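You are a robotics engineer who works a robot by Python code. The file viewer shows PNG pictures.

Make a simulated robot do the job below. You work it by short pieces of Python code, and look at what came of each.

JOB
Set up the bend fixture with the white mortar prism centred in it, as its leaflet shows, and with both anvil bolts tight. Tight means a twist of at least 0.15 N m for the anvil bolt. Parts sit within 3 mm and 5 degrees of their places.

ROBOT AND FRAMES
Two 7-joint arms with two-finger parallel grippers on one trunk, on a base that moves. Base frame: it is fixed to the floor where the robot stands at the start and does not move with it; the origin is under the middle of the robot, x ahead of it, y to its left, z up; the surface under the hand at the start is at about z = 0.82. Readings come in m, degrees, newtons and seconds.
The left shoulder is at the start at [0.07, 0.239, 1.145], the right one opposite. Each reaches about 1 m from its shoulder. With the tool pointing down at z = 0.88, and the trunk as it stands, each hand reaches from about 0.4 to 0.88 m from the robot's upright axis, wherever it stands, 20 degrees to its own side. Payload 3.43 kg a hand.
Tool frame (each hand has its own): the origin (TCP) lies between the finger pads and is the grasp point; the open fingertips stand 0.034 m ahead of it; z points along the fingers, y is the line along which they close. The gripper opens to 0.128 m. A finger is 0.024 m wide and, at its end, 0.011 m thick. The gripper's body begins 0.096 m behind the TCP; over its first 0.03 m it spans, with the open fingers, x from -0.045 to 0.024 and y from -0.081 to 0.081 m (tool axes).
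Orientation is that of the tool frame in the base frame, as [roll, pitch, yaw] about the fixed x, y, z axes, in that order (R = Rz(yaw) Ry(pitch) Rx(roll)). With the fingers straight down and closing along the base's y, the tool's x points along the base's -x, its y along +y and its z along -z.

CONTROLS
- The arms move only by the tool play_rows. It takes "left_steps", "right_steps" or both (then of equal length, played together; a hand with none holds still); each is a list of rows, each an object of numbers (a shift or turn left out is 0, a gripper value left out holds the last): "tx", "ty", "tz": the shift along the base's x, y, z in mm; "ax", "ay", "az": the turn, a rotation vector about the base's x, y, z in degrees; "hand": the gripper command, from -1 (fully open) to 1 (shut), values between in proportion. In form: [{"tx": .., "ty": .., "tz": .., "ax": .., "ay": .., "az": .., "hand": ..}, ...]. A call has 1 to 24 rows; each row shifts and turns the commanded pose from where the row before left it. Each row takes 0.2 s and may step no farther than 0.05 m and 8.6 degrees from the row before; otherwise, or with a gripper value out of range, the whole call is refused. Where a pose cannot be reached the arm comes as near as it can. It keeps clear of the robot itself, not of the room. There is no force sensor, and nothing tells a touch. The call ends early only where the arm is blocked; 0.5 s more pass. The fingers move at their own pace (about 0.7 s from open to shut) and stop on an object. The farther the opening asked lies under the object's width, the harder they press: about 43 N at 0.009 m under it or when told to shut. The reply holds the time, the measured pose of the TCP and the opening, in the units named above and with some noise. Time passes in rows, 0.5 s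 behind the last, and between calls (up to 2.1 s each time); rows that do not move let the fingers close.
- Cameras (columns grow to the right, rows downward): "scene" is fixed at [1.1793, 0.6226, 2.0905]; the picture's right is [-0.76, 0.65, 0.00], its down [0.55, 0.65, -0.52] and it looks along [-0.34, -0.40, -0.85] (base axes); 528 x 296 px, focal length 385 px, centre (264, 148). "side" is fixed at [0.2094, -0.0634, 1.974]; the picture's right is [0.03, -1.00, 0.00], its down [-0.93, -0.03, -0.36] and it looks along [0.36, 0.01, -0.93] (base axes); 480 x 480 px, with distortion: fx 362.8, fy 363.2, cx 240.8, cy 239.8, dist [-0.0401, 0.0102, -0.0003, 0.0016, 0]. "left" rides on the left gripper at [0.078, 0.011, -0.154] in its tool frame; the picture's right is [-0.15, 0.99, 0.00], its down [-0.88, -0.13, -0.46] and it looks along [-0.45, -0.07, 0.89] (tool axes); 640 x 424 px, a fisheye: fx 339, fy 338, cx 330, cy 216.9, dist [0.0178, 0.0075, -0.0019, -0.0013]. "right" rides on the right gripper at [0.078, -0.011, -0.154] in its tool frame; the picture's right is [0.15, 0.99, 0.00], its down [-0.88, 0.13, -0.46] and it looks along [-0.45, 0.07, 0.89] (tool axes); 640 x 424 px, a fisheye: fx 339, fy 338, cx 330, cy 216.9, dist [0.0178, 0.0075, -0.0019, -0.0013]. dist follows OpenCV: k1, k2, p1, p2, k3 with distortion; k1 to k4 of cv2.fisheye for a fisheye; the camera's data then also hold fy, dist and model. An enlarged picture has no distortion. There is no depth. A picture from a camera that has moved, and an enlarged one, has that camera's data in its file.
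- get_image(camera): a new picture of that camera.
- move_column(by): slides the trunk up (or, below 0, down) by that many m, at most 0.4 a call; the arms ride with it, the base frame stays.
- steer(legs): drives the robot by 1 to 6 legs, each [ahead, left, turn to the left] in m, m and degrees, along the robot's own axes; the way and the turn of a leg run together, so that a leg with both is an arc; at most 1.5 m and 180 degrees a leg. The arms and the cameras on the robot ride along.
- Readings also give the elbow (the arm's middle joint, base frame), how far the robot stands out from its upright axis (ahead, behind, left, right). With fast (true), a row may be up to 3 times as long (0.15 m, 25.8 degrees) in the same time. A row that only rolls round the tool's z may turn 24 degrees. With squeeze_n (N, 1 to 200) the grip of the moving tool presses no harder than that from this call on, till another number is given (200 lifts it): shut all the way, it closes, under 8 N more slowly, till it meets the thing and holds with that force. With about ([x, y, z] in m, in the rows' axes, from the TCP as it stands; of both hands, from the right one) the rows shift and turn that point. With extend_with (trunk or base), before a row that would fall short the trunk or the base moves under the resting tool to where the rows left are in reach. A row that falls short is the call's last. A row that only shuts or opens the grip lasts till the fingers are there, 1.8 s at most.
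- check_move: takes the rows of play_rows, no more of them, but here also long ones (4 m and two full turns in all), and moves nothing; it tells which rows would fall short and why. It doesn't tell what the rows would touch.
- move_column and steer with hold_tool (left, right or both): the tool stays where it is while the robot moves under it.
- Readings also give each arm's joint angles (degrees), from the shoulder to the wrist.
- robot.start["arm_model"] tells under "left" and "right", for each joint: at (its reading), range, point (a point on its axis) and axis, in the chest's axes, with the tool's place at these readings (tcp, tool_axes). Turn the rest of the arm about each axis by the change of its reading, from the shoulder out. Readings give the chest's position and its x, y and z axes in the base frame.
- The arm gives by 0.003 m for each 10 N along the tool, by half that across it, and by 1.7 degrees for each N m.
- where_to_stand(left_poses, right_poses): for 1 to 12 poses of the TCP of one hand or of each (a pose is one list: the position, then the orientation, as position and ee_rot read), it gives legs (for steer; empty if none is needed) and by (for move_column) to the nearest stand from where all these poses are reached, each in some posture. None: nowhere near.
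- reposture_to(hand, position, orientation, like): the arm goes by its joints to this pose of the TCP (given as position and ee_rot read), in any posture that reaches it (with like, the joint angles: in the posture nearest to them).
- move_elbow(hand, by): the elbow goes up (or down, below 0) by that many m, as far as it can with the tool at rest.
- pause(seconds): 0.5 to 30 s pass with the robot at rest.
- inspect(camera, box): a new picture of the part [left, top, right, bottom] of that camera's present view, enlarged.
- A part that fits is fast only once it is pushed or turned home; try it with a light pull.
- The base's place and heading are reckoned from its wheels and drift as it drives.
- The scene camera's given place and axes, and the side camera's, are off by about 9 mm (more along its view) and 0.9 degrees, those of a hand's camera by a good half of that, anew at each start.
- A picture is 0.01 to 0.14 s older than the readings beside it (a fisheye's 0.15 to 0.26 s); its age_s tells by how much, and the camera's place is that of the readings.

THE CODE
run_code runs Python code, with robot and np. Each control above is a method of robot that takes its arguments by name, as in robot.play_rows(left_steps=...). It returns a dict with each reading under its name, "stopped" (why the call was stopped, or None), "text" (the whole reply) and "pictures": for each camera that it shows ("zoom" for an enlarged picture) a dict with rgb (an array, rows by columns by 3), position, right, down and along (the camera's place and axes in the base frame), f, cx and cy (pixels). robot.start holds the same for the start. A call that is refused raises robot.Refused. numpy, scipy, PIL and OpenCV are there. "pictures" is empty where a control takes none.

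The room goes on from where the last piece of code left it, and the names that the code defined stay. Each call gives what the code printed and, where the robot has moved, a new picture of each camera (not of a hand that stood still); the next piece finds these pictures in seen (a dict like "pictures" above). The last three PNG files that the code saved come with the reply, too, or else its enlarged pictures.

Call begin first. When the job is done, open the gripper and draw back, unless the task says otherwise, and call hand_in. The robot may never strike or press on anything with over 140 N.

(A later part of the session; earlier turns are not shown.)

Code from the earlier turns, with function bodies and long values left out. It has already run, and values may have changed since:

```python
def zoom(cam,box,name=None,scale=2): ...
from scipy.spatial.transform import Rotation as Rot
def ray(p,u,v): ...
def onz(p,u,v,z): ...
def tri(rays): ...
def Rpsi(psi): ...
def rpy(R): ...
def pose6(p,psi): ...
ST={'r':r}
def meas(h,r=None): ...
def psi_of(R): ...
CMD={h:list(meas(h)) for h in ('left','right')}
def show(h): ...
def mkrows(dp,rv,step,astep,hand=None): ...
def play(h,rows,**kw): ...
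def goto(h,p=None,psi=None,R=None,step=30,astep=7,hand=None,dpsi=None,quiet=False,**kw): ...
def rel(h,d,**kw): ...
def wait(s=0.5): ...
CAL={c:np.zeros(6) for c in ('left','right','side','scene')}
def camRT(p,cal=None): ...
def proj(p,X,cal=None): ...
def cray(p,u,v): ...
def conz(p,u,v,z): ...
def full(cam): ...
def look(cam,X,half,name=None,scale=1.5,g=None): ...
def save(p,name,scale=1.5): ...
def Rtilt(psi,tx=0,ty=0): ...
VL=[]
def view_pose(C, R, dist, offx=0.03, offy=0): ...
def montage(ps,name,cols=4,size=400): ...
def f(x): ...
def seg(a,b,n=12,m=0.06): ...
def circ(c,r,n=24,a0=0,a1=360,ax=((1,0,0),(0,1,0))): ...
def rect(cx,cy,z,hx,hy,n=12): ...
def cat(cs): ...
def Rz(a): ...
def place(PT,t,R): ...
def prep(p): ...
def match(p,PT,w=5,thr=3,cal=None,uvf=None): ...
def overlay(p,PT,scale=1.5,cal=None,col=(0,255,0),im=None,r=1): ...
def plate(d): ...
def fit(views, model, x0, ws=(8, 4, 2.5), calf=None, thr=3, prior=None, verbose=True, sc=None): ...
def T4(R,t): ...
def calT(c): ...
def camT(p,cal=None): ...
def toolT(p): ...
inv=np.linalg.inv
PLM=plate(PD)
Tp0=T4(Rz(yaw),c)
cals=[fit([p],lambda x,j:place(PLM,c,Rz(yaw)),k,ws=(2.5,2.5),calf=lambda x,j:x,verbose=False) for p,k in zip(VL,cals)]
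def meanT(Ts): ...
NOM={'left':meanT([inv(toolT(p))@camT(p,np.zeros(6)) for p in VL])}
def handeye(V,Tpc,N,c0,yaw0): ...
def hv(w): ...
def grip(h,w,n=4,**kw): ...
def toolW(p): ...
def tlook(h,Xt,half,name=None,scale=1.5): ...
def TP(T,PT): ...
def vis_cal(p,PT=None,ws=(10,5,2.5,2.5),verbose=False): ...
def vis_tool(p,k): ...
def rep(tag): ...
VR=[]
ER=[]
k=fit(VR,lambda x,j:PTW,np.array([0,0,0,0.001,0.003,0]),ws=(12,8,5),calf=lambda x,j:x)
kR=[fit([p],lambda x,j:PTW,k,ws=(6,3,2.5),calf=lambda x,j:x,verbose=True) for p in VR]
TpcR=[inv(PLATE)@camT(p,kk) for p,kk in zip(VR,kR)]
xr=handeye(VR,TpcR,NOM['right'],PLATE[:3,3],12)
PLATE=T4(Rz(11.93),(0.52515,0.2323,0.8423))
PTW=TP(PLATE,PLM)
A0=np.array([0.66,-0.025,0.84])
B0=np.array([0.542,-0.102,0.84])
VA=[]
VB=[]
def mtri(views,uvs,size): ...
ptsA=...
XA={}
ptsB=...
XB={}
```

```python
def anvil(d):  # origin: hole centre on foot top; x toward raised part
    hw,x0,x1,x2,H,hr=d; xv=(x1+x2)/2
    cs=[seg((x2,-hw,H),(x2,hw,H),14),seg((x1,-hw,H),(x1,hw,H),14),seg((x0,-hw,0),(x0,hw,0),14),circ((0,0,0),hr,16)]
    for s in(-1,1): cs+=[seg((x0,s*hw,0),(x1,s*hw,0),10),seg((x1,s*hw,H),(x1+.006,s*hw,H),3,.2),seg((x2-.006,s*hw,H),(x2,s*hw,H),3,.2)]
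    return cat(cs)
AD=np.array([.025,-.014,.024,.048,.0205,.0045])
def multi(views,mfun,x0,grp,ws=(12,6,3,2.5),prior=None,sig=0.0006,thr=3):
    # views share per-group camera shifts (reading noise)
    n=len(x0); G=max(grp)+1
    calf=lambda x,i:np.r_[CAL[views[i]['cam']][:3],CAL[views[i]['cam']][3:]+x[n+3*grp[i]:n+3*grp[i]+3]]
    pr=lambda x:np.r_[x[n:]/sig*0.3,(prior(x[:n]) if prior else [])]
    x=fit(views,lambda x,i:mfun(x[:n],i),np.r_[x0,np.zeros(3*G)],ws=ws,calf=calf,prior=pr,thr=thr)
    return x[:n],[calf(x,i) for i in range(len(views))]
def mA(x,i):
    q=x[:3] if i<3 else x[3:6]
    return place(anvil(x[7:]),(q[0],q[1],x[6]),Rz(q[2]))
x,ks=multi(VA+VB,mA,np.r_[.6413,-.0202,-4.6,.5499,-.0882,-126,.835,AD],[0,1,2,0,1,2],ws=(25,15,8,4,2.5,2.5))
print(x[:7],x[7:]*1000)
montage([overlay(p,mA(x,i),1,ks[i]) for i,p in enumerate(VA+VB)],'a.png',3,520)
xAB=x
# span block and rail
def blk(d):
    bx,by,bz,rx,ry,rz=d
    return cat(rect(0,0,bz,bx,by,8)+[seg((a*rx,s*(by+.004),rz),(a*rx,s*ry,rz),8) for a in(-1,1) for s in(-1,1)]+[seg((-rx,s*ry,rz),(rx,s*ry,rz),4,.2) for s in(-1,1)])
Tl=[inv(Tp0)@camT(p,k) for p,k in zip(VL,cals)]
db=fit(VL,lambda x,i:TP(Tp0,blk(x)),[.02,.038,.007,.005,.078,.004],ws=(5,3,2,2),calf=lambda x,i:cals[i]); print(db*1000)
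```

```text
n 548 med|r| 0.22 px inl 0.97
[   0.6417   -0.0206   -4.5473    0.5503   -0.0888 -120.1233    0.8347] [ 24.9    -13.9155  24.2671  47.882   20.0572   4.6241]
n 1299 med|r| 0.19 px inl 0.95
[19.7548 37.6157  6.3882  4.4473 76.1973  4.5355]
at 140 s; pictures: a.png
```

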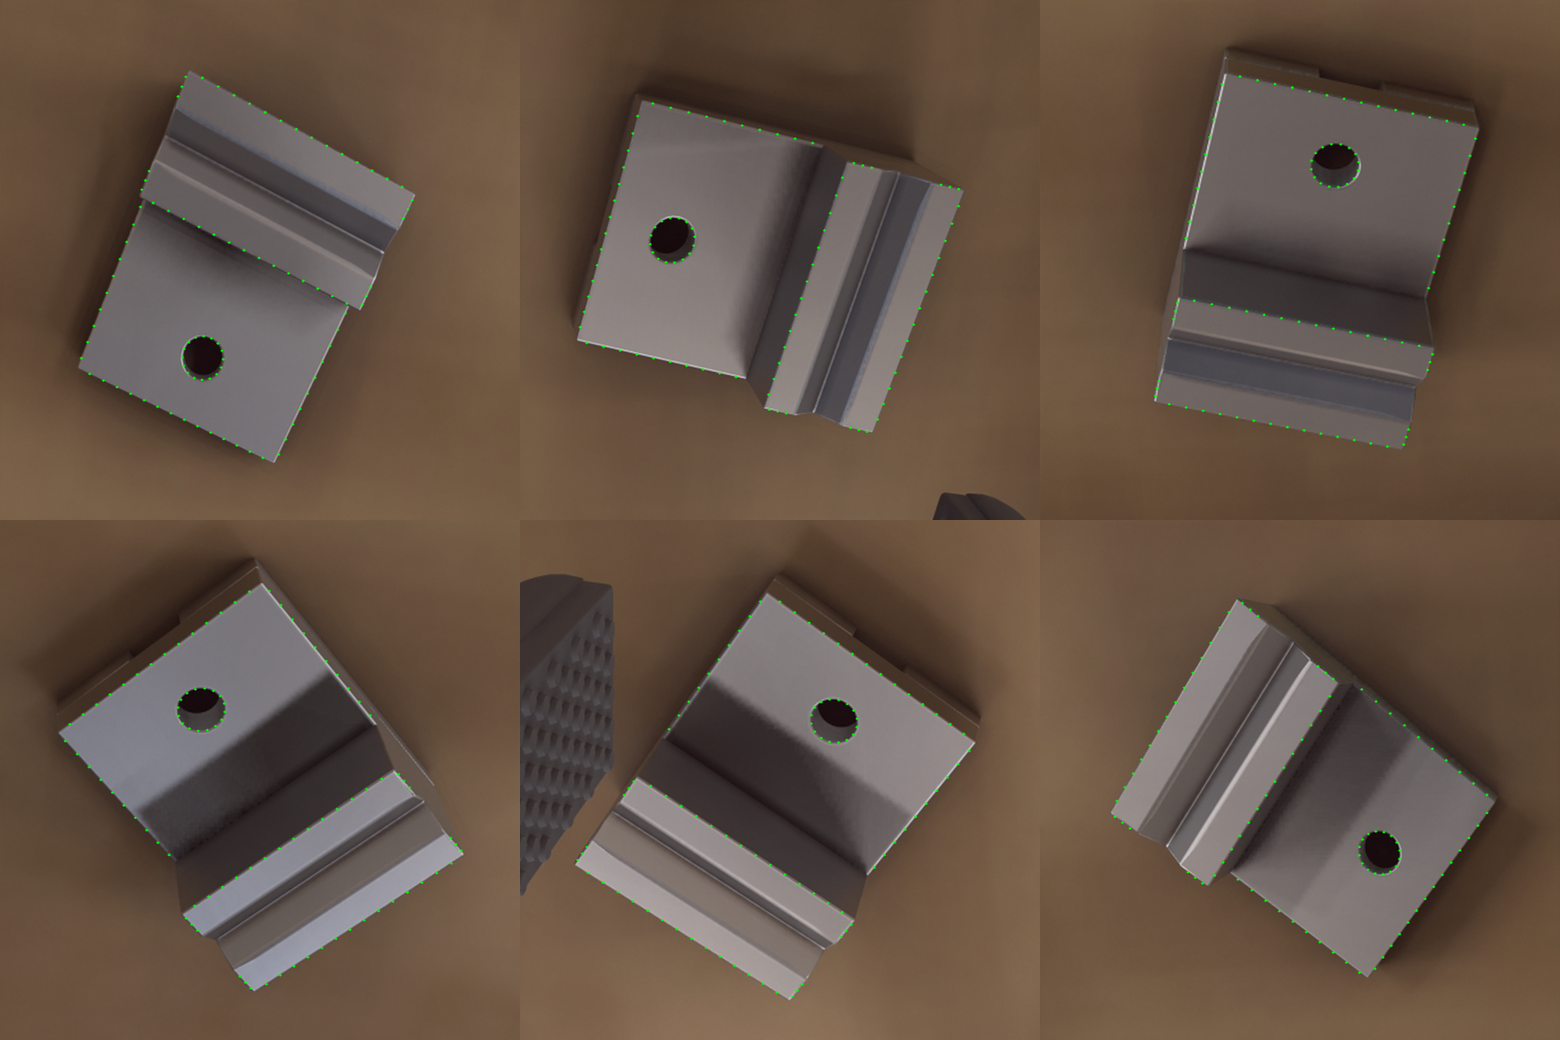

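```python
AD=np.array([.025,-.014,.024,.048,.020,.0046]); ANV=anvil(AD)
ZT=0.8225
def unocc(o,P,boxes):
    keep=np.ones(len(P),bool)
    for T,lo,hi in boxes:
        Ti=inv(T); a=Ti[:3,:3]@o+Ti[:3,3]; B=P@Ti[:3,:3].T+Ti[:3,3]; D=B-a; D[abs(D)<1e-9]=1e-9
        t1=(np.array(lo)-a)/D; t2=(np.array(hi)-a)/D
        tn=np.minimum(t1,t2).max(1); tf=np.maximum(t1,t2).min(1)
        keep&=~((tn<tf)&(tn<1-0.0008/np.linalg.norm(D,axis=1))&(tf>0))
    return keep
def handboxes(T,w,m=0.002):
    hw=w/2; B=[]
    for s in(-1,1):
        for (y1,z0,z1) in((.012,-.005,.034),(.024,-.1,.008)):
            ys=sorted([s*(hw-m*.5),s*(hw+y1+m)]); B.append((T,(-.012-m,ys[0],z0),(.012+m,ys[1],z1+m)))
    B.append((T,(-.05,-.11,-.2),(.028,.11,-.088)))
    return B
def allhands(p):
    B=[]
    for h in('left','right'):
        T=toolW(p) if h==p['cam'] else T4(CMD[h][1],CMD[h][0])
        B+=handboxes(T,ST['r'][h+'_opening'],0.002 if h==p['cam'] else 0.004)
    return B
def vispts(p,PT,boxes):
    k=unocc(camRT(p)[1],PT[0],boxes); return PT[0][k],PT[1][k]
def anvboxes(T,m=0.0): return [(T,(-.014-m,-.025-m,-.012),(.048+m,.025+m,m)),(T,(.024-m,-.025-m,0),(.048+m,.025+m,.020+m))]
PLACED=[]   # occluder boxes of things on the plate
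def bushboxes(): return [(PLATE,(s*.05-.011,-.011,0),(s*.05+.011,.011,.020)) for s in(-1,1)]
def dT(x): return T4(Rot.from_rotvec(x[3:6],degrees=True).as_matrix(),np.array(x[:3])/1000)
def fitpose(views,PTs,T0,sig=(3,3,3,2,2,2),ws=(12,6,3,2.5),calf=None,verbose=True,thr=3):
    sig=np.array(sig,float)
    x=fit(views,lambda x,i:TP(T0@dT(x),PTs[i]),np.zeros(6),ws=ws,prior=lambda x:x/sig*0.5,calf=calf,verbose=verbose,thr=thr)
    return T0@dT(x),x
def loc(T,PT,p,boxes):  # visible part of a local model
    k=unocc(camRT(p)[1],TP(T,PT)[0],boxes); return PT[0][k],PT[1][k]
def Tr(x=0,y=0,z=0,yaw=0): return T4(Rz(yaw),(x,y,z))
def tT(p,psi): return T4(Rpsi(psi),p)
def gotoT(h,T,**kw): return goto(h,T[:3,3],R=T[:3,:3],**kw)
def desc(T): return 'p %s yaw %.2f tilt %s'%((T[:3,3]*1000).round(2),np.degrees(np.arctan2(T[1,0],T[0,0])),np.degrees(T[:2,2]).round(2))
TA=Tr(xAB[0],xAB[1],.8346,xAB[2]); TB=Tr(xAB[3],xAB[4],.8346,xAB[5])
GA=tT((.028,0,-.012+.006+.034),0)   # tool in anvil frame
grip('right',0.075)
gotoT('right',Tr(z=.10)@TB@GA)
gotoT('right',Tr(z=.035)@TB@GA,step=20); wait(.5)
p=look('right',(TB@[.017,0,0,1])[:3],0.055)
m=loc(TB,ANV,p,allhands(p)+anvboxes(TB,-.001))
T,x=fitpose([p],[m],TB,sig=(3,3,.5,.1,.1,2)); print(x,desc(inv(toolW(p))@T))
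overlay(p,TP(T,m),1.5).save('a.png')
```

```text
right p [ 0.559  -0.0783  0.9706] psi -63.60 tilt [-0.36  0.05] open 0.0752 err(mm) [22.79 34.68  8.  ] q [ 122.    55.2 -114.8  144.2  -77.5   77.   -22.7] stop None
right p [ 0.5619 -0.0795  0.9474] psi -63.50 tilt [-0.58 -0.18] open 0.0752 err(mm) [25.69 33.48 49.8 ] q [ 118.6   55.  -116.   144.4  -81.8   76.   -21.9] stop None
n 84 med|r| 0.14 px inl 0.94
[-0.4797 -0.3488 -0.3239 -0.5298  1.0554 -0.1054] p [ -2.99 -14.09 112.5 ] yaw -123.23 tilt [-0.87 -1.01]
at 145 s; pictures: scene, right, side, a.png
```

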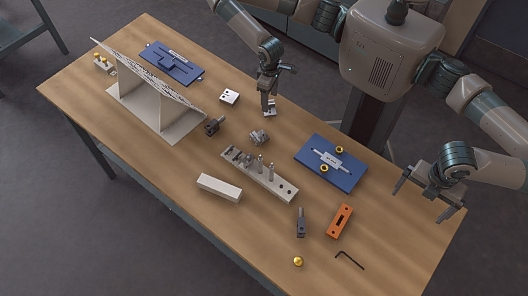

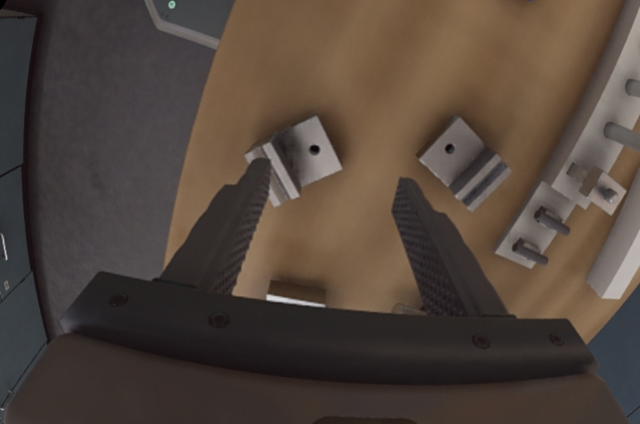

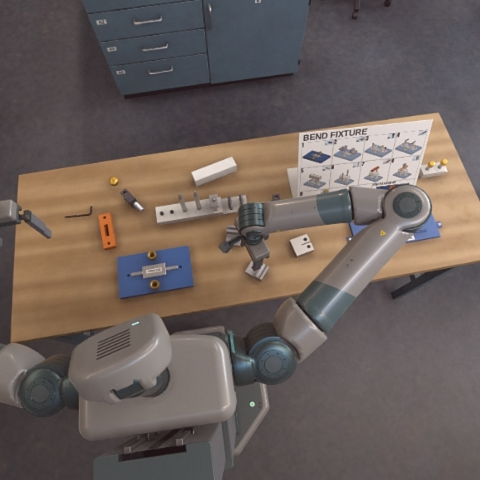

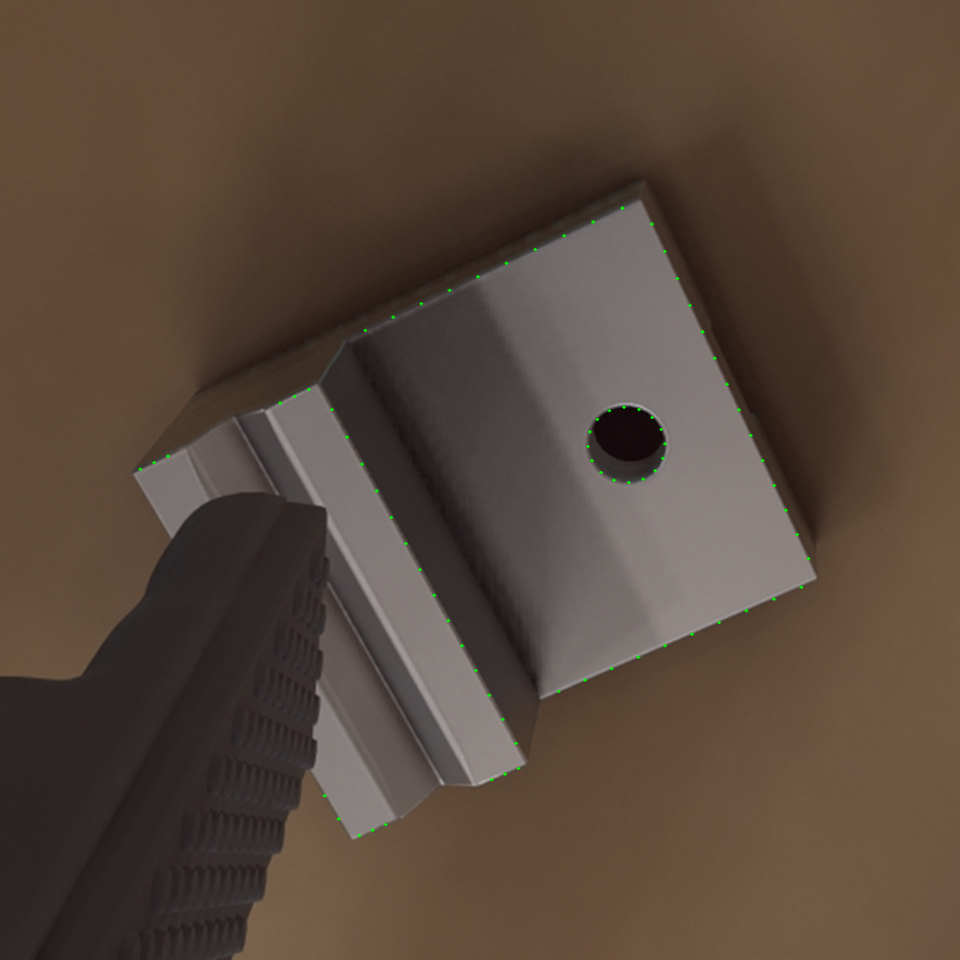

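```python
print(ST['r']['text'][:600]); print([k for k in ST['r'].keys()])
CMD['right']=list(meas('right'))
def play(h,rows,tol=0.006,**kw):
    for i in range(0,len(rows),24):
        part=rows[i:i+24]
        r=robot.play_rows(**{h+'_steps':part},**kw); ST['r']=r
        for w in part:
            CMD[h][0]=CMD[h][0]+np.array([w.get('tx',0),w.get('ty',0),w.get('tz',0)])/1000
            CMD[h][1]=Rot.from_rotvec([w.get('ax',0),w.get('ay',0),w.get('az',0)],degrees=True).as_matrix()@CMD[h][1]
        pm,Rm=meas(h); ea=np.degrees(Rot.from_matrix(Rm@CMD[h][1].T).magnitude())
        extra=[l for l in r['text'].split('\n') if not l.startswith(('t:','left_','right_','trunk','robot x','stands','chest'))]
        if extra: print('NOTE',extra)
        if r['stopped'] or np.linalg.norm(pm-CMD[h][0])>tol or ea>3:
            print('OFF',r['stopped'],(pm-CMD[h][0])*1000,ea); CMD[h]=[pm,Rm]; raise RuntimeError('move fell short or stopped')
    return r
goto('right',(0.60,-0.08,1.05),psi=-40)
goto('right',(0.58,-0.42,1.20),psi=-40)
print(robot.check_move(left_steps=[dict(tx=-14.,ty=-670.,tz=-110.,az=48.),dict(tz=-110.)])['text'])
```

```text
t: 144.5
left_position: [0.549, 0.5596, 1.0793]
left_ee_rot: [-179.7, -0.2, -168.2]
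left_opening: 0.1279
left_joint angles: [108.2, 66.7, -83.9, 117.3, -72.3, 106.5, -124.6]
left_elbow: [0.2923, 0.758, 1.2116]
right_position: [0.5623, -0.0794, 0.9475]
right_ee_rot: [-179.4, -0.1, 116.5]
right_opening: 0.0752
right_joint angles: [118.6, 55.0, -116.0, 144.4, -81.8, 76.0, -21.9]
right_elbow: [0.5521, -0.4095, 1.2639]
trunk travel left (down, up): [-0.625, 0.315]
robot x, y, heading: [0.146, 0.1045, 10.2]
stands out: [0.532, 0.299, 0.696, 0.652]
chest position: [0.1494, 0.1025, 1.1455]
chest axes:
['stopped', 'text', 't', 'left_position', 'left_ee_rot', 'left_opening', 'left_joint angles', 'left_elbow', 'right_position', 'right_ee_rot', 'right_opening', 'right_joint angles', 'right_elbow', 'trunk travel left (down, up)', 'robot x, y, heading', 'stands out', 'chest position', 'chest axes', 'pictures']
NOTE ["right joints allow a turn about the tool's z of: [240.0, -120.0]"]
right p [ 0.597  -0.0786  1.0495] psi -40.10 tilt [-0.13 -0.15] open 0.0752 err(mm) [-3.   1.4 -0.5] q [ 127.8   55.1 -108.4  134.1  -65.9   85.3  -55.4] stop None
NOTE ['right hand out of reach, approached as far as the arm can: row 10 (row 10: joint 1, 6 at its end (1 is at the shoulder); short by 0.024 m and 0.0 degrees)', "right joints allow a turn about the tool's z of: [260.0, -80.0]"]
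OFF None [  5.7  99.6 -48.4] 0.14142134726243877
Traceback (most recent call last):
  File "code27", line 17, in <module>
    goto('right',(0.58,-0.42,1.20),psi=-40)
    ~~~~^^^^^^^^^^^^^^^^^^^^^^^^^^^^^^^^^^^
  File "code10", line 35, in goto
    r=play(h,mkrows(p-p0,rv,step,astep,hand),**kw)
  File "code27", line 14, in play
    print('OFF',r['stopped'],(pm-CMD[h][0])*1000,ea); CMD[h]=[pm,Rm]; raise RuntimeError('move fell short or stopped')
                                                                      ^^^^^^^^^^^^^^^^^^^^^^^^^^^^^^^^^^^^^^^^^^^^^^^^
RuntimeError: move fell short or stopped
at 149 s; pictures: scene, right, side
```

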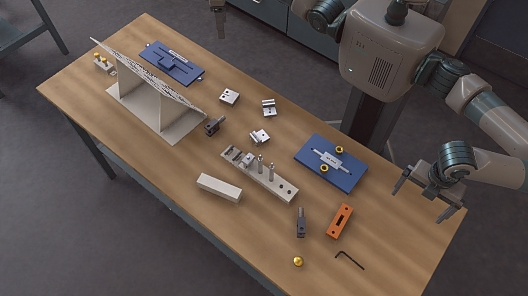

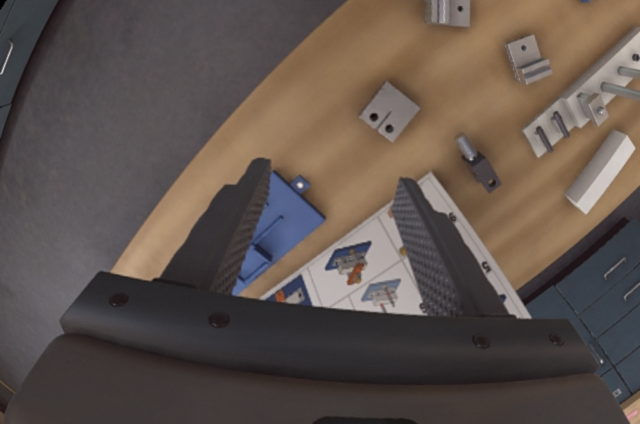

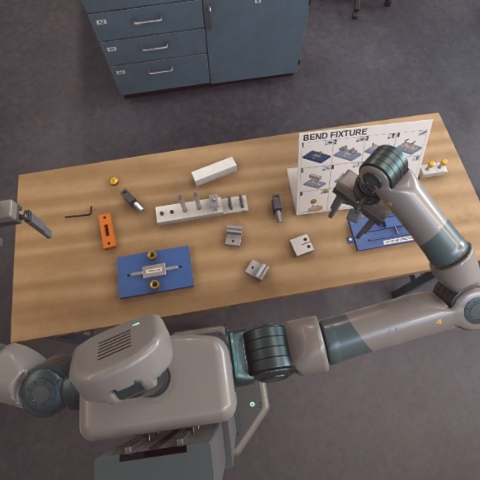

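```python
print(ST['r']['right_joint angles'],ST['r']['right_position'])
c_=robot.check_move(left_steps=[dict(tx=-14.,ty=-670.,tz=-110.,az=48.),dict(tz=-110.)]); print(c_)
c_=robot.check_move(left_steps=[dict(tx=500.,ty=-670.,tz=-110.,az=48.)]); print(c_)
```

```text
[170.3, 80.6, -134.2, 118.6, -62.4, 115.5, -90.3] [0.5857, -0.3204, 1.1516]
{'stopped': None, 'text': 'every row is in reach', 'every row is in reach': '', 'pictures': {}}
{'stopped': None, 'text': 'left hand would fall short: row 1 (row 1: joint 2 at its end (1 is at the shoulder); short by 0.26 m and 15.0 degrees; no clear posture reaches the last pose from here; it does with the base 0.212 m ahead and -0.212 to the left; with extend_with the robot looks for a place from which the rows are in reach)', 'left hand would fall short': 'row 1 (row 1: joint 2 at its end (1 is at the shoulder); short by 0.26 m and 15.0 degrees; no clear posture reaches the last pose from here; it does with the base 0.212 m ahead and -0.212 to the left; with extend_with the robot looks for a place from which the rows are in reach)', 'pictures': {}}
at 149 s; pictures: scene, side
```

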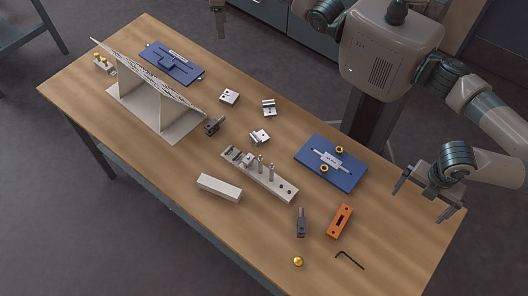

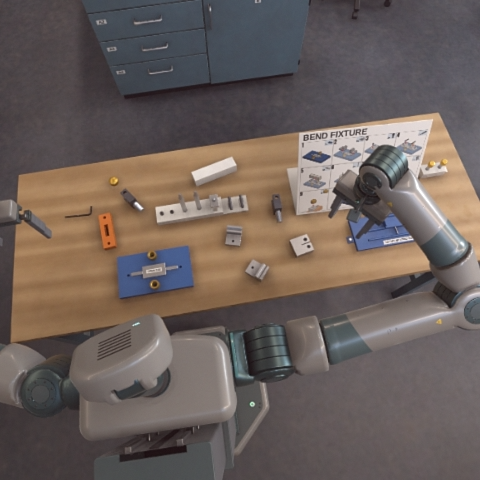

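```python
_play=play
def play(h,rows,tol=0.006,check=True,**kw):
    for i in range(0,len(rows),24):
        part=rows[i:i+24]
        big=sum(abs(w.get(k,0)) for w in part for k in('tx','ty','tz','ax','ay','az'))>25
        if check and big:
            c_=robot.check_move(**{h+'_steps':part})
            if 'every row is in reach' not in c_['text']: raise RuntimeError('check: '+c_['text'])
        r=robot.play_rows(**{h+'_steps':part},**kw); ST['r']=r
        for w in part:
            CMD[h][0]=CMD[h][0]+np.array([w.get('tx',0),w.get('ty',0),w.get('tz',0)])/1000
            CMD[h][1]=Rot.from_rotvec([w.get('ax',0),w.get('ay',0),w.get('az',0)],degrees=True).as_matrix()@CMD[h][1]
        pm,Rm=meas(h); ea=np.degrees(Rot.from_matrix(Rm@CMD[h][1].T).magnitude())
        extra=[l for l in r['text'].split('\n') if not l.startswith(('t:','left_','right_','trunk','robot x','stands','chest')) and 'joints allow' not in l]
        if extra: print('NOTE',extra)
        if r['stopped'] or np.linalg.norm(pm-CMD[h][0])>tol or ea>(3 if tol<=.006 else 30):
            print('OFF',r['stopped'],(pm-CMD[h][0])*1000,ea); ST['oldcmd']=CMD[h]; CMD[h]=[pm,Rm]; raise RuntimeError('move fell short or stopped')
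    return r
GB=tT((.028,0,-.012+.006+.034),180)
grip('left',0.072)
goto('left',(0.56,0.25,1.0),psi=40)
gotoT('left',Tr(z=.10)@TB@GB)
gotoT('left',Tr(z=.035)@TB@GB,step=20); wait(.5)
p=look('left',(TB@[.017,0,0,1])[:3],0.06)
m=loc(TB,ANV,p,allhands(p)+anvboxes(TB,-.001))
T,x=fitpose([p],[m],TB,sig=(3,3,.5,.05,.05,2)); print(x,desc(inv(T)@toolW(p)))
overlay(p,TP(T,m),1.5).save('a.png')
```

```text
left p [0.558  0.2509 1.0009] psi 39.70 tilt [ 0.2  -0.09] open 0.0718 err(mm) [-2.   0.9  0.9] q [104.   28.4 -89.2 127.9 -76.1  88.1 -50.9] stop None
left p [ 0.5335 -0.1126  0.9615] psi 59.50 tilt [0.19 0.12] open 0.0718 err(mm) [-2.71  0.38 -1.1 ] q [104.1 -22.5 -91.7  91.8 -77.5  82.6 -17.1] stop None
left p [ 0.5348 -0.1137  0.8978] psi 59.50 tilt [ 0.22 -0.02] open 0.0718 err(mm) [-1.41 -0.72  0.2 ] q [ 98.4 -23.4 -97.3  92.  -82.9  79.1 -16.1] stop None
n 92 med|r| 0.17 px inl 0.99
[-0.0307 -2.1094  0.7138 -0.0033  0.2359  0.0346] p [30.34  0.26 62.82] yaw -0.41 tilt [0.14 0.16]
at 159 s; pictures: scene, left, side, a.png
```

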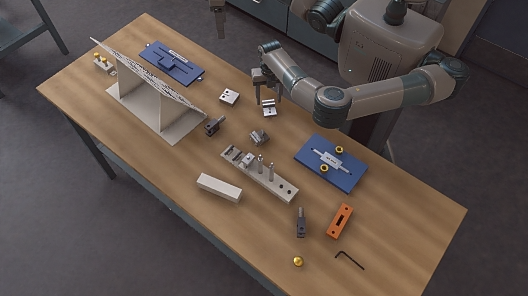

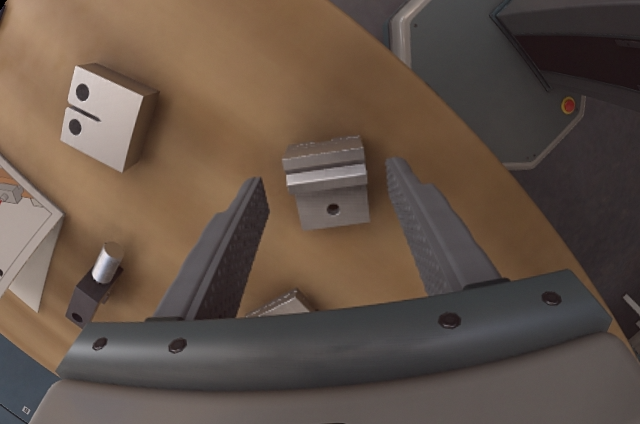

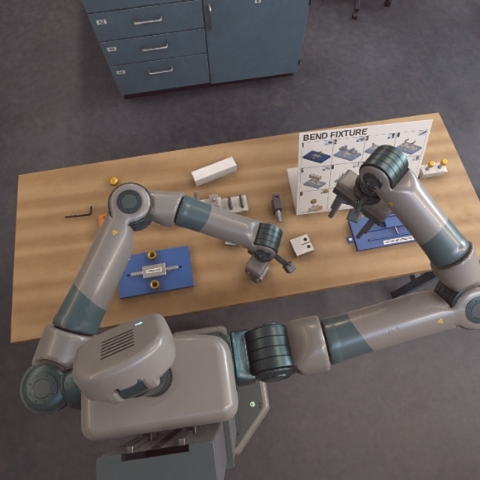

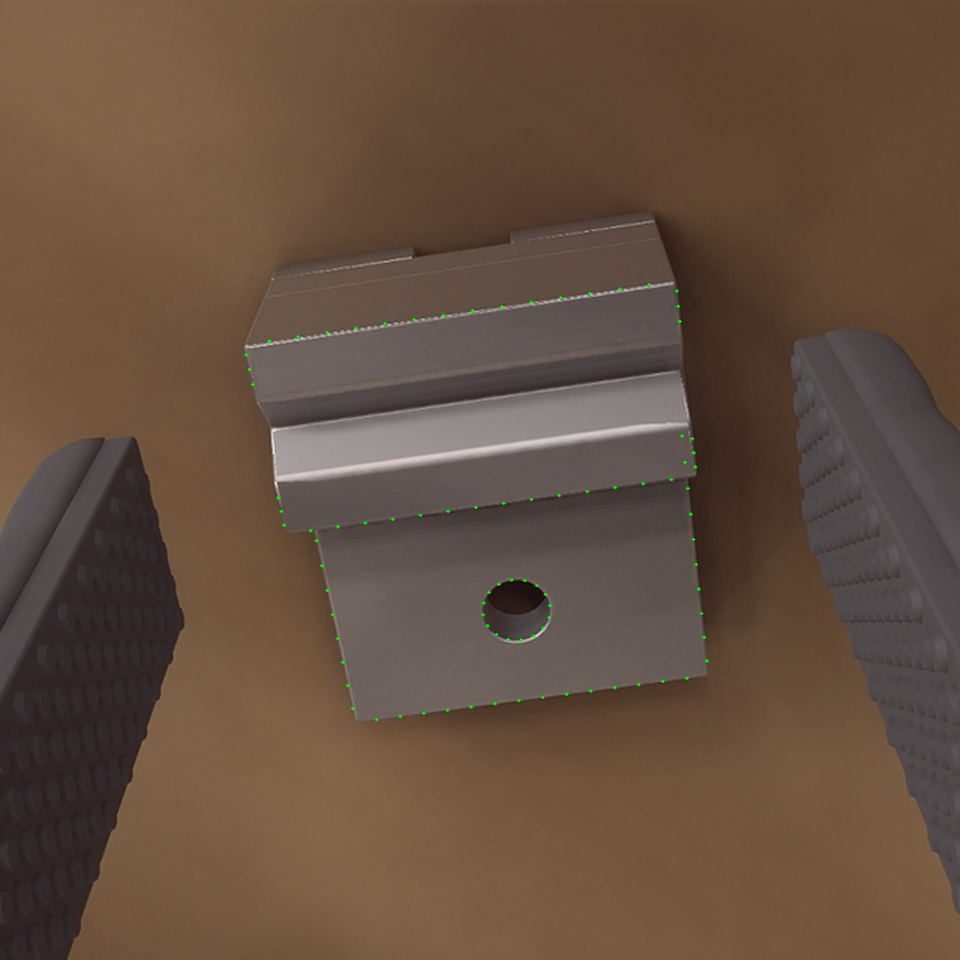

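```python
def shut(h,n=4,**kw):
    return play(h,[{'hand':1.0}]+[{'tx':0.0}]*n,**kw)
rel('left',TB[:3,:3]@[-2.0,0,-34.5],step=10)
shut('left',squeeze_n=30); show('left')
rel('left',(0,0,10),step=5); rel('left',(0,0,60),step=20); wait(.5)
def inhand(h,model,G,half,boxf=None,sig=(2,1,2,2,2,2),ws=(12,6,3,2.5),cen=(0,0,0),name='a.png'):
    # G: part pose in tool frame
    p=tlook(h,(G@np.r_[cen,1])[:3],half); Tw=toolW(p); T0=Tw@G
    m=loc(T0,model,p,allhands(p)+(boxf(T0) if boxf else []))
    T,x=fitpose([p],[m],T0,sig=sig,ws=ws)
    if name: overlay(p,TP(T,m),1.5).save(name)
    G2=inv(Tw)@T; print('tool in part:',desc(inv(G2))); return G2
HB=inhand('left',ANV,inv(GB),.05,lambda T:anvboxes(T,-.001),cen=(.017,0,.005))
```

```text
left p [ 0.5371 -0.1108  0.8616] psi 59.50 tilt [ 0.22 -0.02] open 0.0718 err(mm) [-0.11  0.45 -1.5 ] q [  95.4  -23.4 -100.    91.9  -85.8   77.6  -16. ] stop None
left p [ 0.5374 -0.1109  0.8617] psi 59.90 tilt [ 0.04 -0.14] open 0.0497 err(mm) [ 0.19  0.35 -1.4 ] q [  95.4  -23.4 -100.    91.7  -85.6   77.7  -15.9] stop None
left p [ 0.5353 -0.1121  0.8723] psi 59.90 tilt [ 0.31 -0.06] open 0.0497 err(mm) [-1.91 -0.85 -0.8 ] q [ 96.2 -23.2 -99.1  92.2 -85.2  78.1 -15.7] stop None
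left p [ 0.5381 -0.1123  0.9304] psi 59.90 tilt [ 0.31 -0.06] open 0.0497 err(mm) [ 0.89 -1.05 -2.7 ] q [100.8 -22.4 -93.3  92.  -80.8  82.1 -16.6] stop None
n 82 med|r| 0.14 px inl 0.98
tool in part: p [26.27 -0.1  27.69] yaw -0.33 tilt [ 0.2  -0.06]
at 164 s; pictures: scene, left, side, a.png
```

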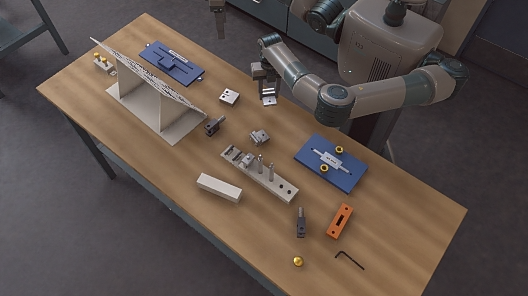

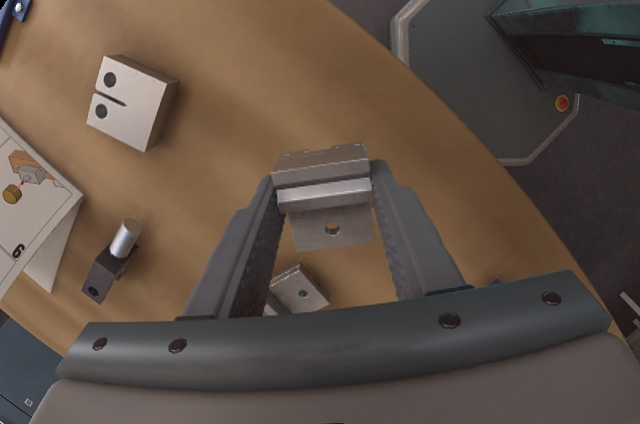

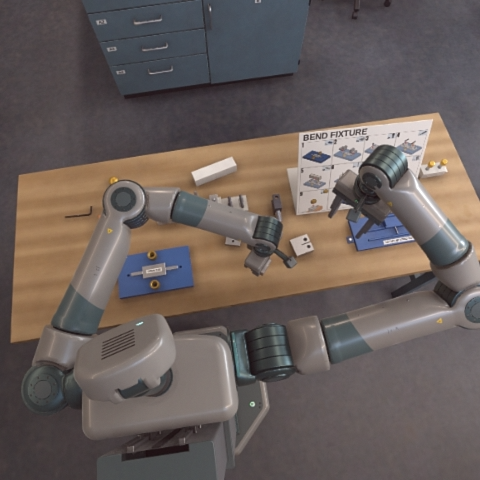

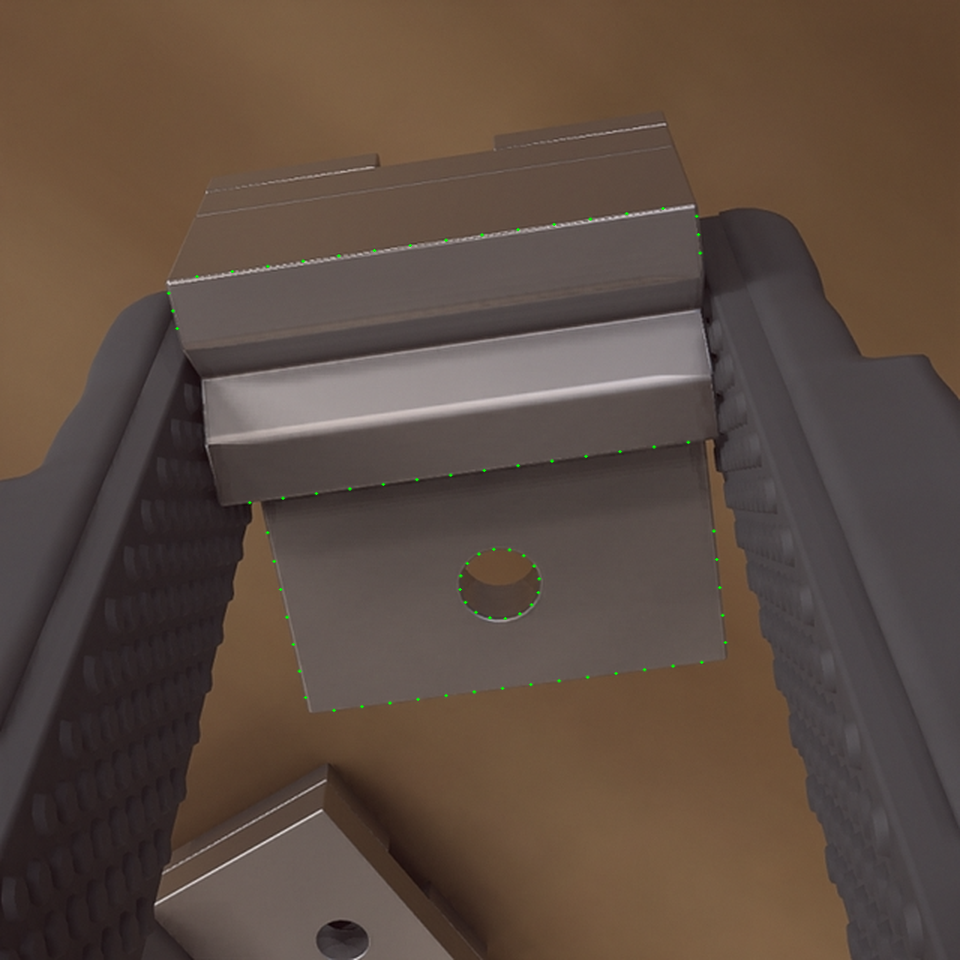

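```python
def where(h,heldf=None,name=None,half=0.125,cen=(0,0,0),extra=None):
    p=look(h,(PLATE@np.r_[cen,1])[:3],half); Tw=toolW(p)
    B=allhands(p)+PLACED+bushboxes()+(heldf(Tw) if heldf else [])
    M=TP(PLATE,PLM)
    if extra is not None: M=cat([M,extra])
    m=vispts(p,M,B)
    k=vis_cal(p,m,verbose=True); T=vis_tool(p,k); ST['vp']=(p,k)
    if name: overlay(p,m,1.5,k).save(name)
    return T
def perr(Tpart,Tgoal,F=None):
    F=PLATE if F is None else F
    d=F[:3,:3].T@(Tpart[:3,3]-Tgoal[:3,3])*1000
    a=F[:3,:3].T@Rot.from_matrix(Tpart[:3,:3]@Tgoal[:3,:3].T).as_rotvec(degrees=True)
    return d,a
def correct(h,Tvis,Tdes,step=10,rot=True,quiet=True):
    # move the commanded pose by what takes the seen tool pose to the desired one
    dR=Tdes[:3,:3]@Tvis[:3,:3].T if rot else np.eye(3)
    return goto(h,CMD[h][0]+Tdes[:3,3]-Tvis[:3,3],R=dR@CMD[h][1],step=step,quiet=quiet)
def PL(x=0,y=0,z=0,yaw=0): return PLATE@Tr(x/1000,y/1000,z/1000,yaw)
GOAL_L=PL(0,86,12,-90); GOAL_R=PL(0,-86,12,90)
heldB=lambda Tw:anvboxes(Tw@HB,.002)
gotoT('left',PL(0,88,12+70,-90)@inv(HB)) 
gotoT('left',PL(0,88,12+15,-90)@inv(HB),step=15); wait(.5)
HB=inhand('left',ANV,HB,.05,lambda T:anvboxes(T,-.001),cen=(.017,0,.005),name=None)
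Tv=where('left',heldB,'a.png'); print(perr(Tv@HB,GOAL_L))
```

```text
left p [0.5116 0.292  0.9513] psi 101.50 tilt [ 0.1  -0.49] open 0.0497 err(mm) [-0.69 -0.68 -0.69] q [105.2  35.3 -97.6 138.7 -81.1  81.2  13.4] stop None
left p [0.5122 0.2938 0.8969] psi 101.50 tilt [ 0.08 -0.39] open 0.0497 err(mm) [-0.09  1.12 -0.09] q [  99.    34.7 -102.2  139.4  -90.9   79.4   15.3] stop None
n 81 med|r| 0.12 px inl 0.99
tool in part: p [26.24 -0.18 27.8 ] yaw -0.35 tilt [ 0.27 -0.02]
n 136 med|r| 0.10 px inl 0.99
(array([-0.7524,  1.6575, 14.2379]), array([-0.1292, -0.1121, -0.3056]))
at 169 s; pictures: scene, left, side, a.png
```

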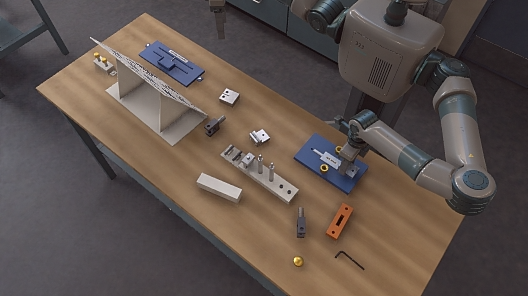

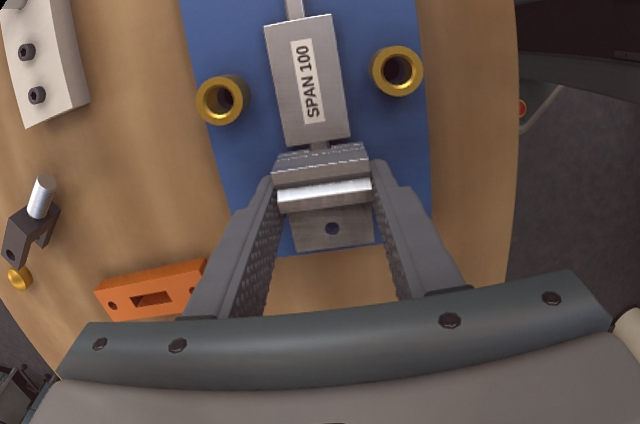

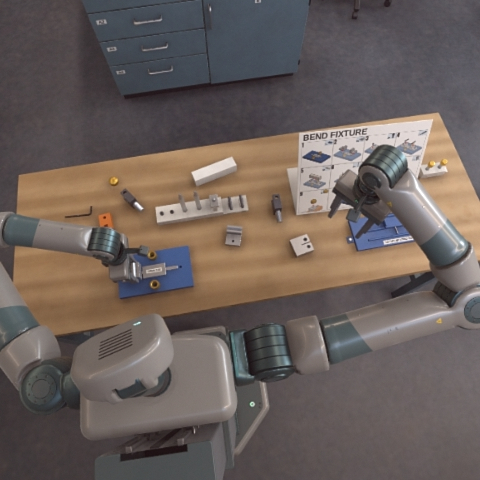

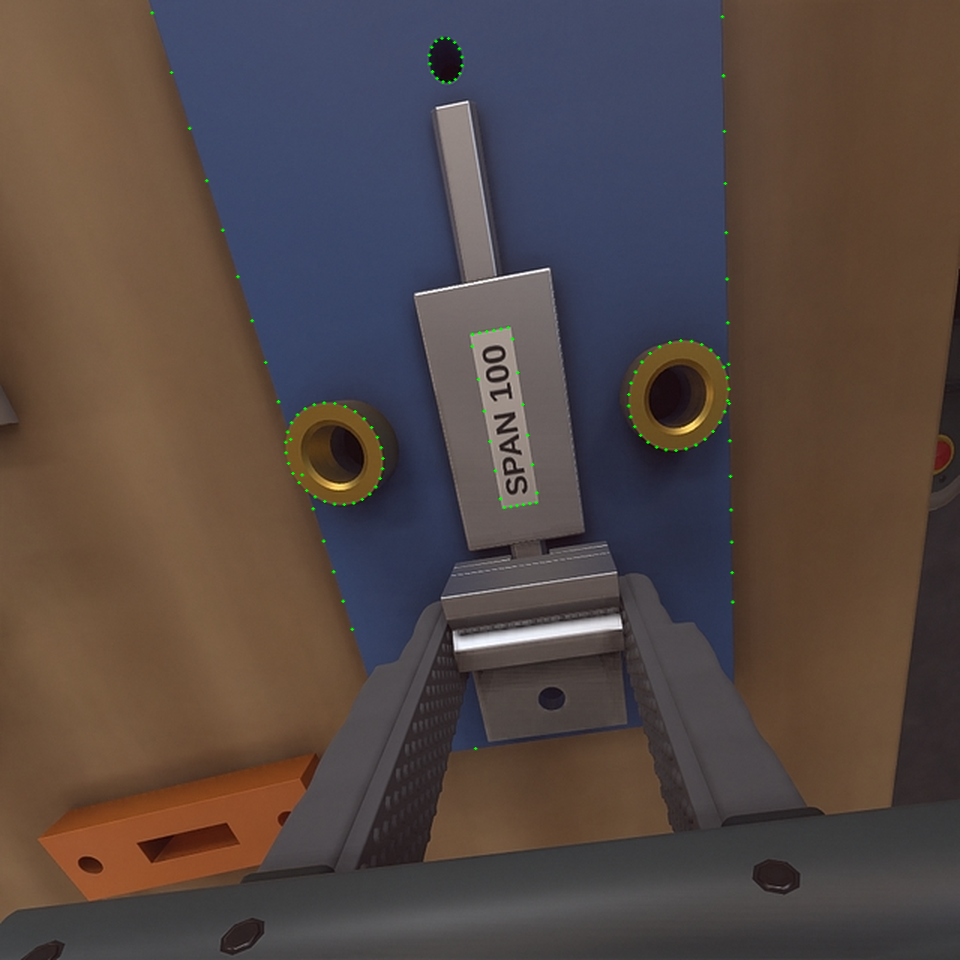

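```python
for z in (7,3,0.3):
    correct('left',Tv,PL(0,87.3,12+z,-90)@inv(HB),step=4); wait(.5)
    Tv=where('left',heldB); print(z,perr(Tv@HB,GOAL_L))
HB=inhand('left',ANV,HB,.05,lambda T:anvboxes(T,-.001),cen=(.017,0,.005),name='a.png'); print(perr(Tv@HB,GOAL_L))
```

```text
n 146 med|r| 0.10 px inl 0.99
7 (array([-0.0876,  1.5538,  6.7071]), array([-0.1055, -0.0953,  0.1977]))
n 146 med|r| 0.10 px inl 0.99
3 (array([0.2808, 1.557 , 2.4128]), array([0.353 , 0.3217, 0.1831]))
n 146 med|r| 0.10 px inl 0.99
0.3 (array([0.0388, 0.7802, 1.252 ]), array([ 0.0101,  0.0092, -0.1913]))
n 81 med|r| 0.14 px inl 1.00
tool in part: p [26.3  -0.17 28.08] yaw -0.38 tilt [ 0.38 -0.09]
(array([0.0443, 0.8973, 1.019 ]), array([ 0.1208, -0.0614, -0.1642]))
at 172 s; pictures: scene, left, side, a.png
```

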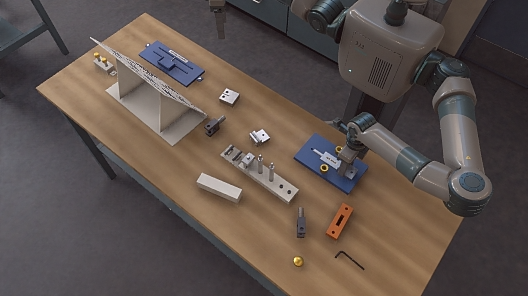

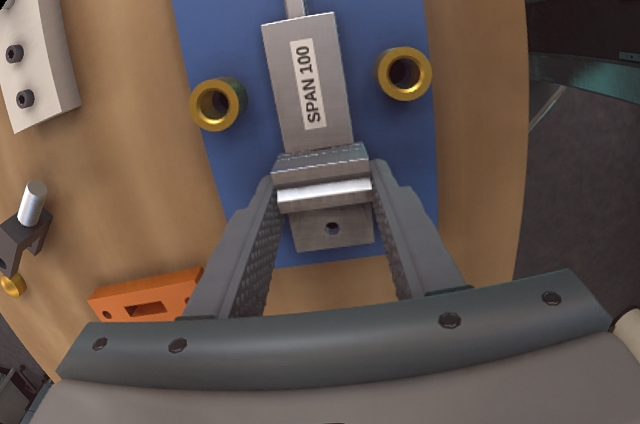

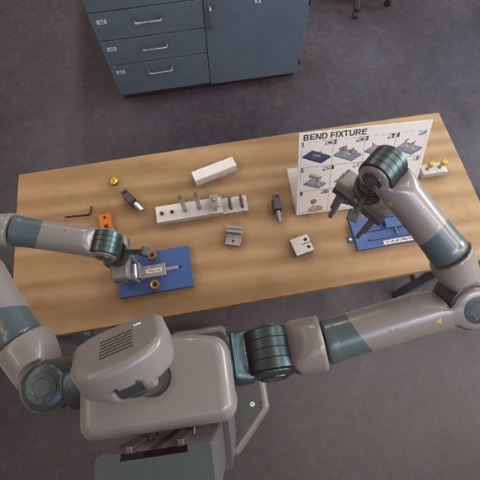

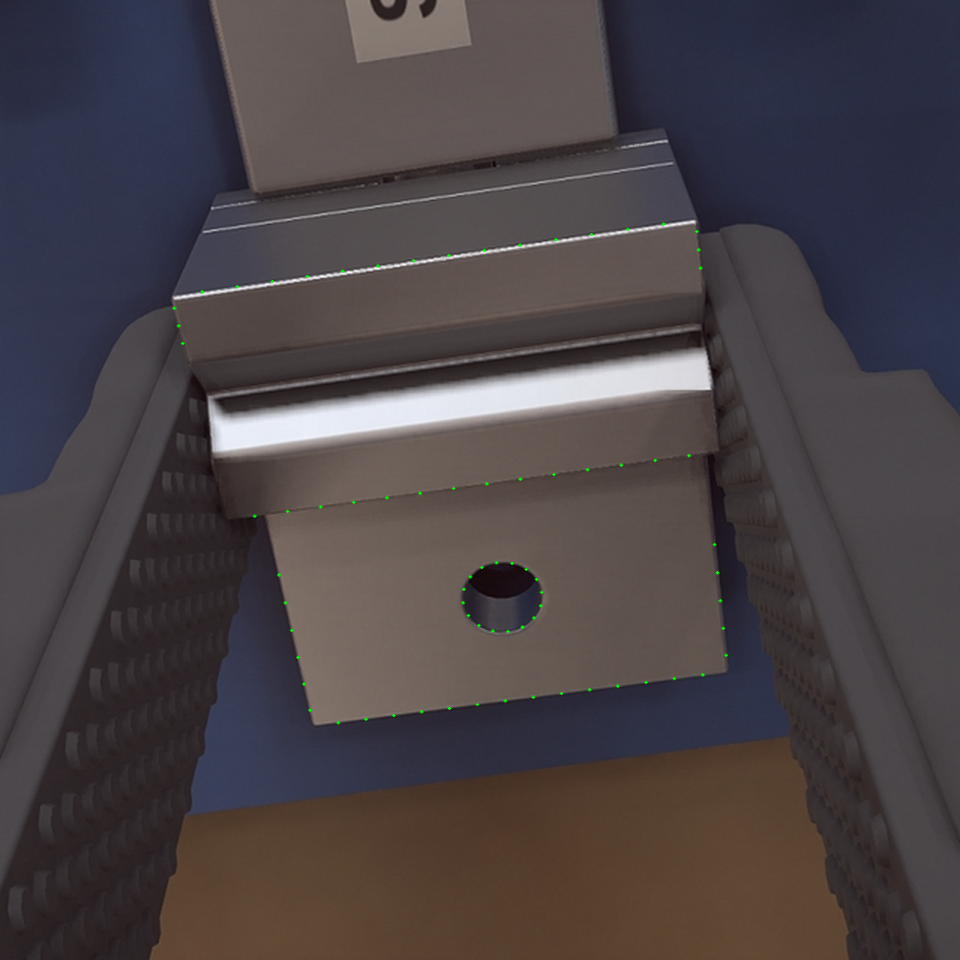

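```python
def prel(h,d,**kw): return rel(h,PLATE[:3,:3]@np.array(d,float),quiet=True,**kw)
def chk(tag=''):
    global HB,Tv
    wait(.5); Tv=where('left',heldB); HB=inhand('left',ANV,HB,.05,lambda T:anvboxes(T,-.001),cen=(.017,0,.005),name='a.png'); print(tag,perr(Tv@HB,GOAL_L),'cmd-vis',PLATE[:3,:3].T@(CMD['left'][0]-Tv[:3,3])*1000)
chk()
prel('left',(0,-1.2,-0.6)); chk()
prel('left',(0,-0.4,-1.0)); chk()
```

```text
n 146 med|r| 0.11 px inl 0.99
n 81 med|r| 0.13 px inl 1.00
tool in part: p [26.35 -0.14 28.23] yaw -0.34 tilt [ 0.43 -0.14]
 (array([0.149 , 1.0092, 0.9009]), array([ 0.1501, -0.12  , -0.2155])) cmd-vis [0.5128 0.3334 0.6316]
n 146 med|r| 0.09 px inl 0.99
n 81 med|r| 0.15 px inl 1.00
tool in part: p [26.35 -0.13 28.24] yaw -0.33 tilt [ 0.46 -0.16]
 (array([0.1245, 0.908 , 0.8908]), array([ 0.4178, -0.2278, -0.3899])) cmd-vis [ 0.6649 -0.6391  0.1512]
n 146 med|r| 0.10 px inl 0.99
n 81 med|r| 0.16 px inl 1.00
tool in part: p [26.34 -0.14 28.26] yaw -0.33 tilt [ 0.49 -0.15]
 (array([0.1163, 0.5782, 0.8365]), array([ 0.4564, -0.1948, -0.3741])) cmd-vis [ 0.6523 -0.695  -0.7958]
at 174 s; pictures: scene, side, a.png
```

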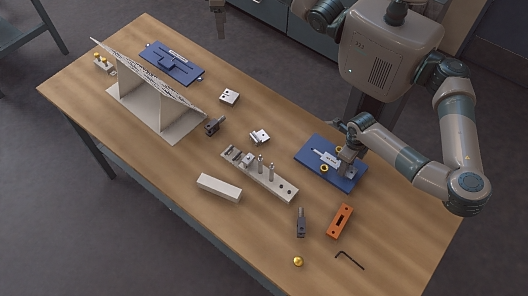

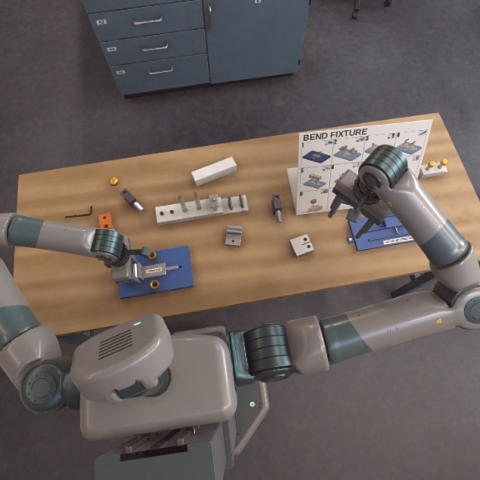

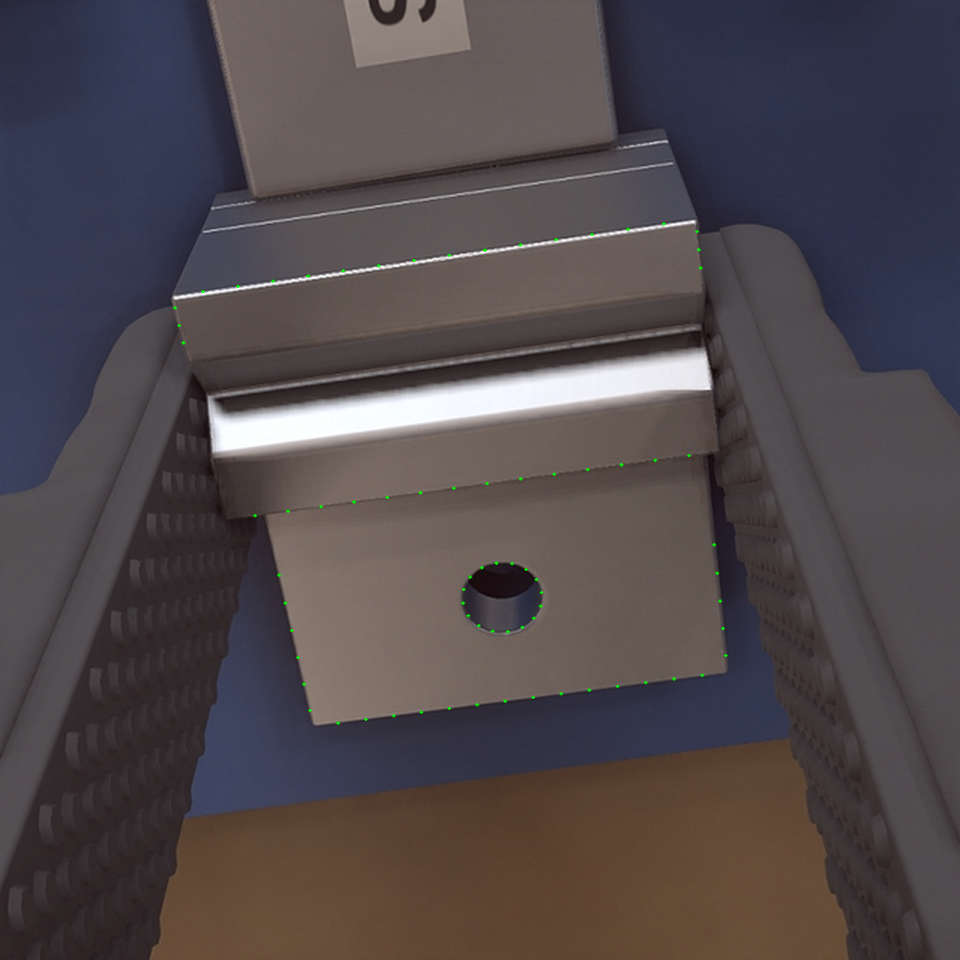

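```python
def onplane(p,u,v,T,axis,val):
    o,d=cray(p,u,v); Ti=inv(T); o=Ti[:3,:3]@o+Ti[:3,3]; d=Ti[:3,:3]@d
    return (o+d*(val-o[axis])/d[axis])*1000
p=tlook('left',(HB@[.048,0,0,1])[:3],.032,'b.png')
prel('left',(0,-0.8,-1.0)); chk()
pp=tlook('left',(HB@[.017,0,.005,1])[:3],.05)
for uv in [(216,192),(664,130),(211,208),(666,141),(203,232),(674,163)]: print(onplane(pp,uv[0]/1.5,uv[1]/1.5,toolW(pp)@HB,0,.048))
```

```text
n 146 med|r| 0.10 px inl 0.99
n 81 med|r| 0.15 px inl 1.00
tool in part: p [26.33 -0.15 28.22] yaw -0.33 tilt [ 0.48 -0.11]
 (array([0.1179, 0.5526, 0.851 ]), array([ 0.444 , -0.1262, -0.3628])) cmd-vis [ 0.6281 -1.4899 -1.7775]
[ 48.      25.2982 -15.3403]
[ 48.     -25.2426 -13.1795]
[48.     25.013  -8.9113]
[ 48.     -25.0184  -8.5425]
[48.     24.6718  0.0452]
[ 48.     -24.9901   0.3918]
at 175 s; pictures: scene, side, b.png, a.png
```

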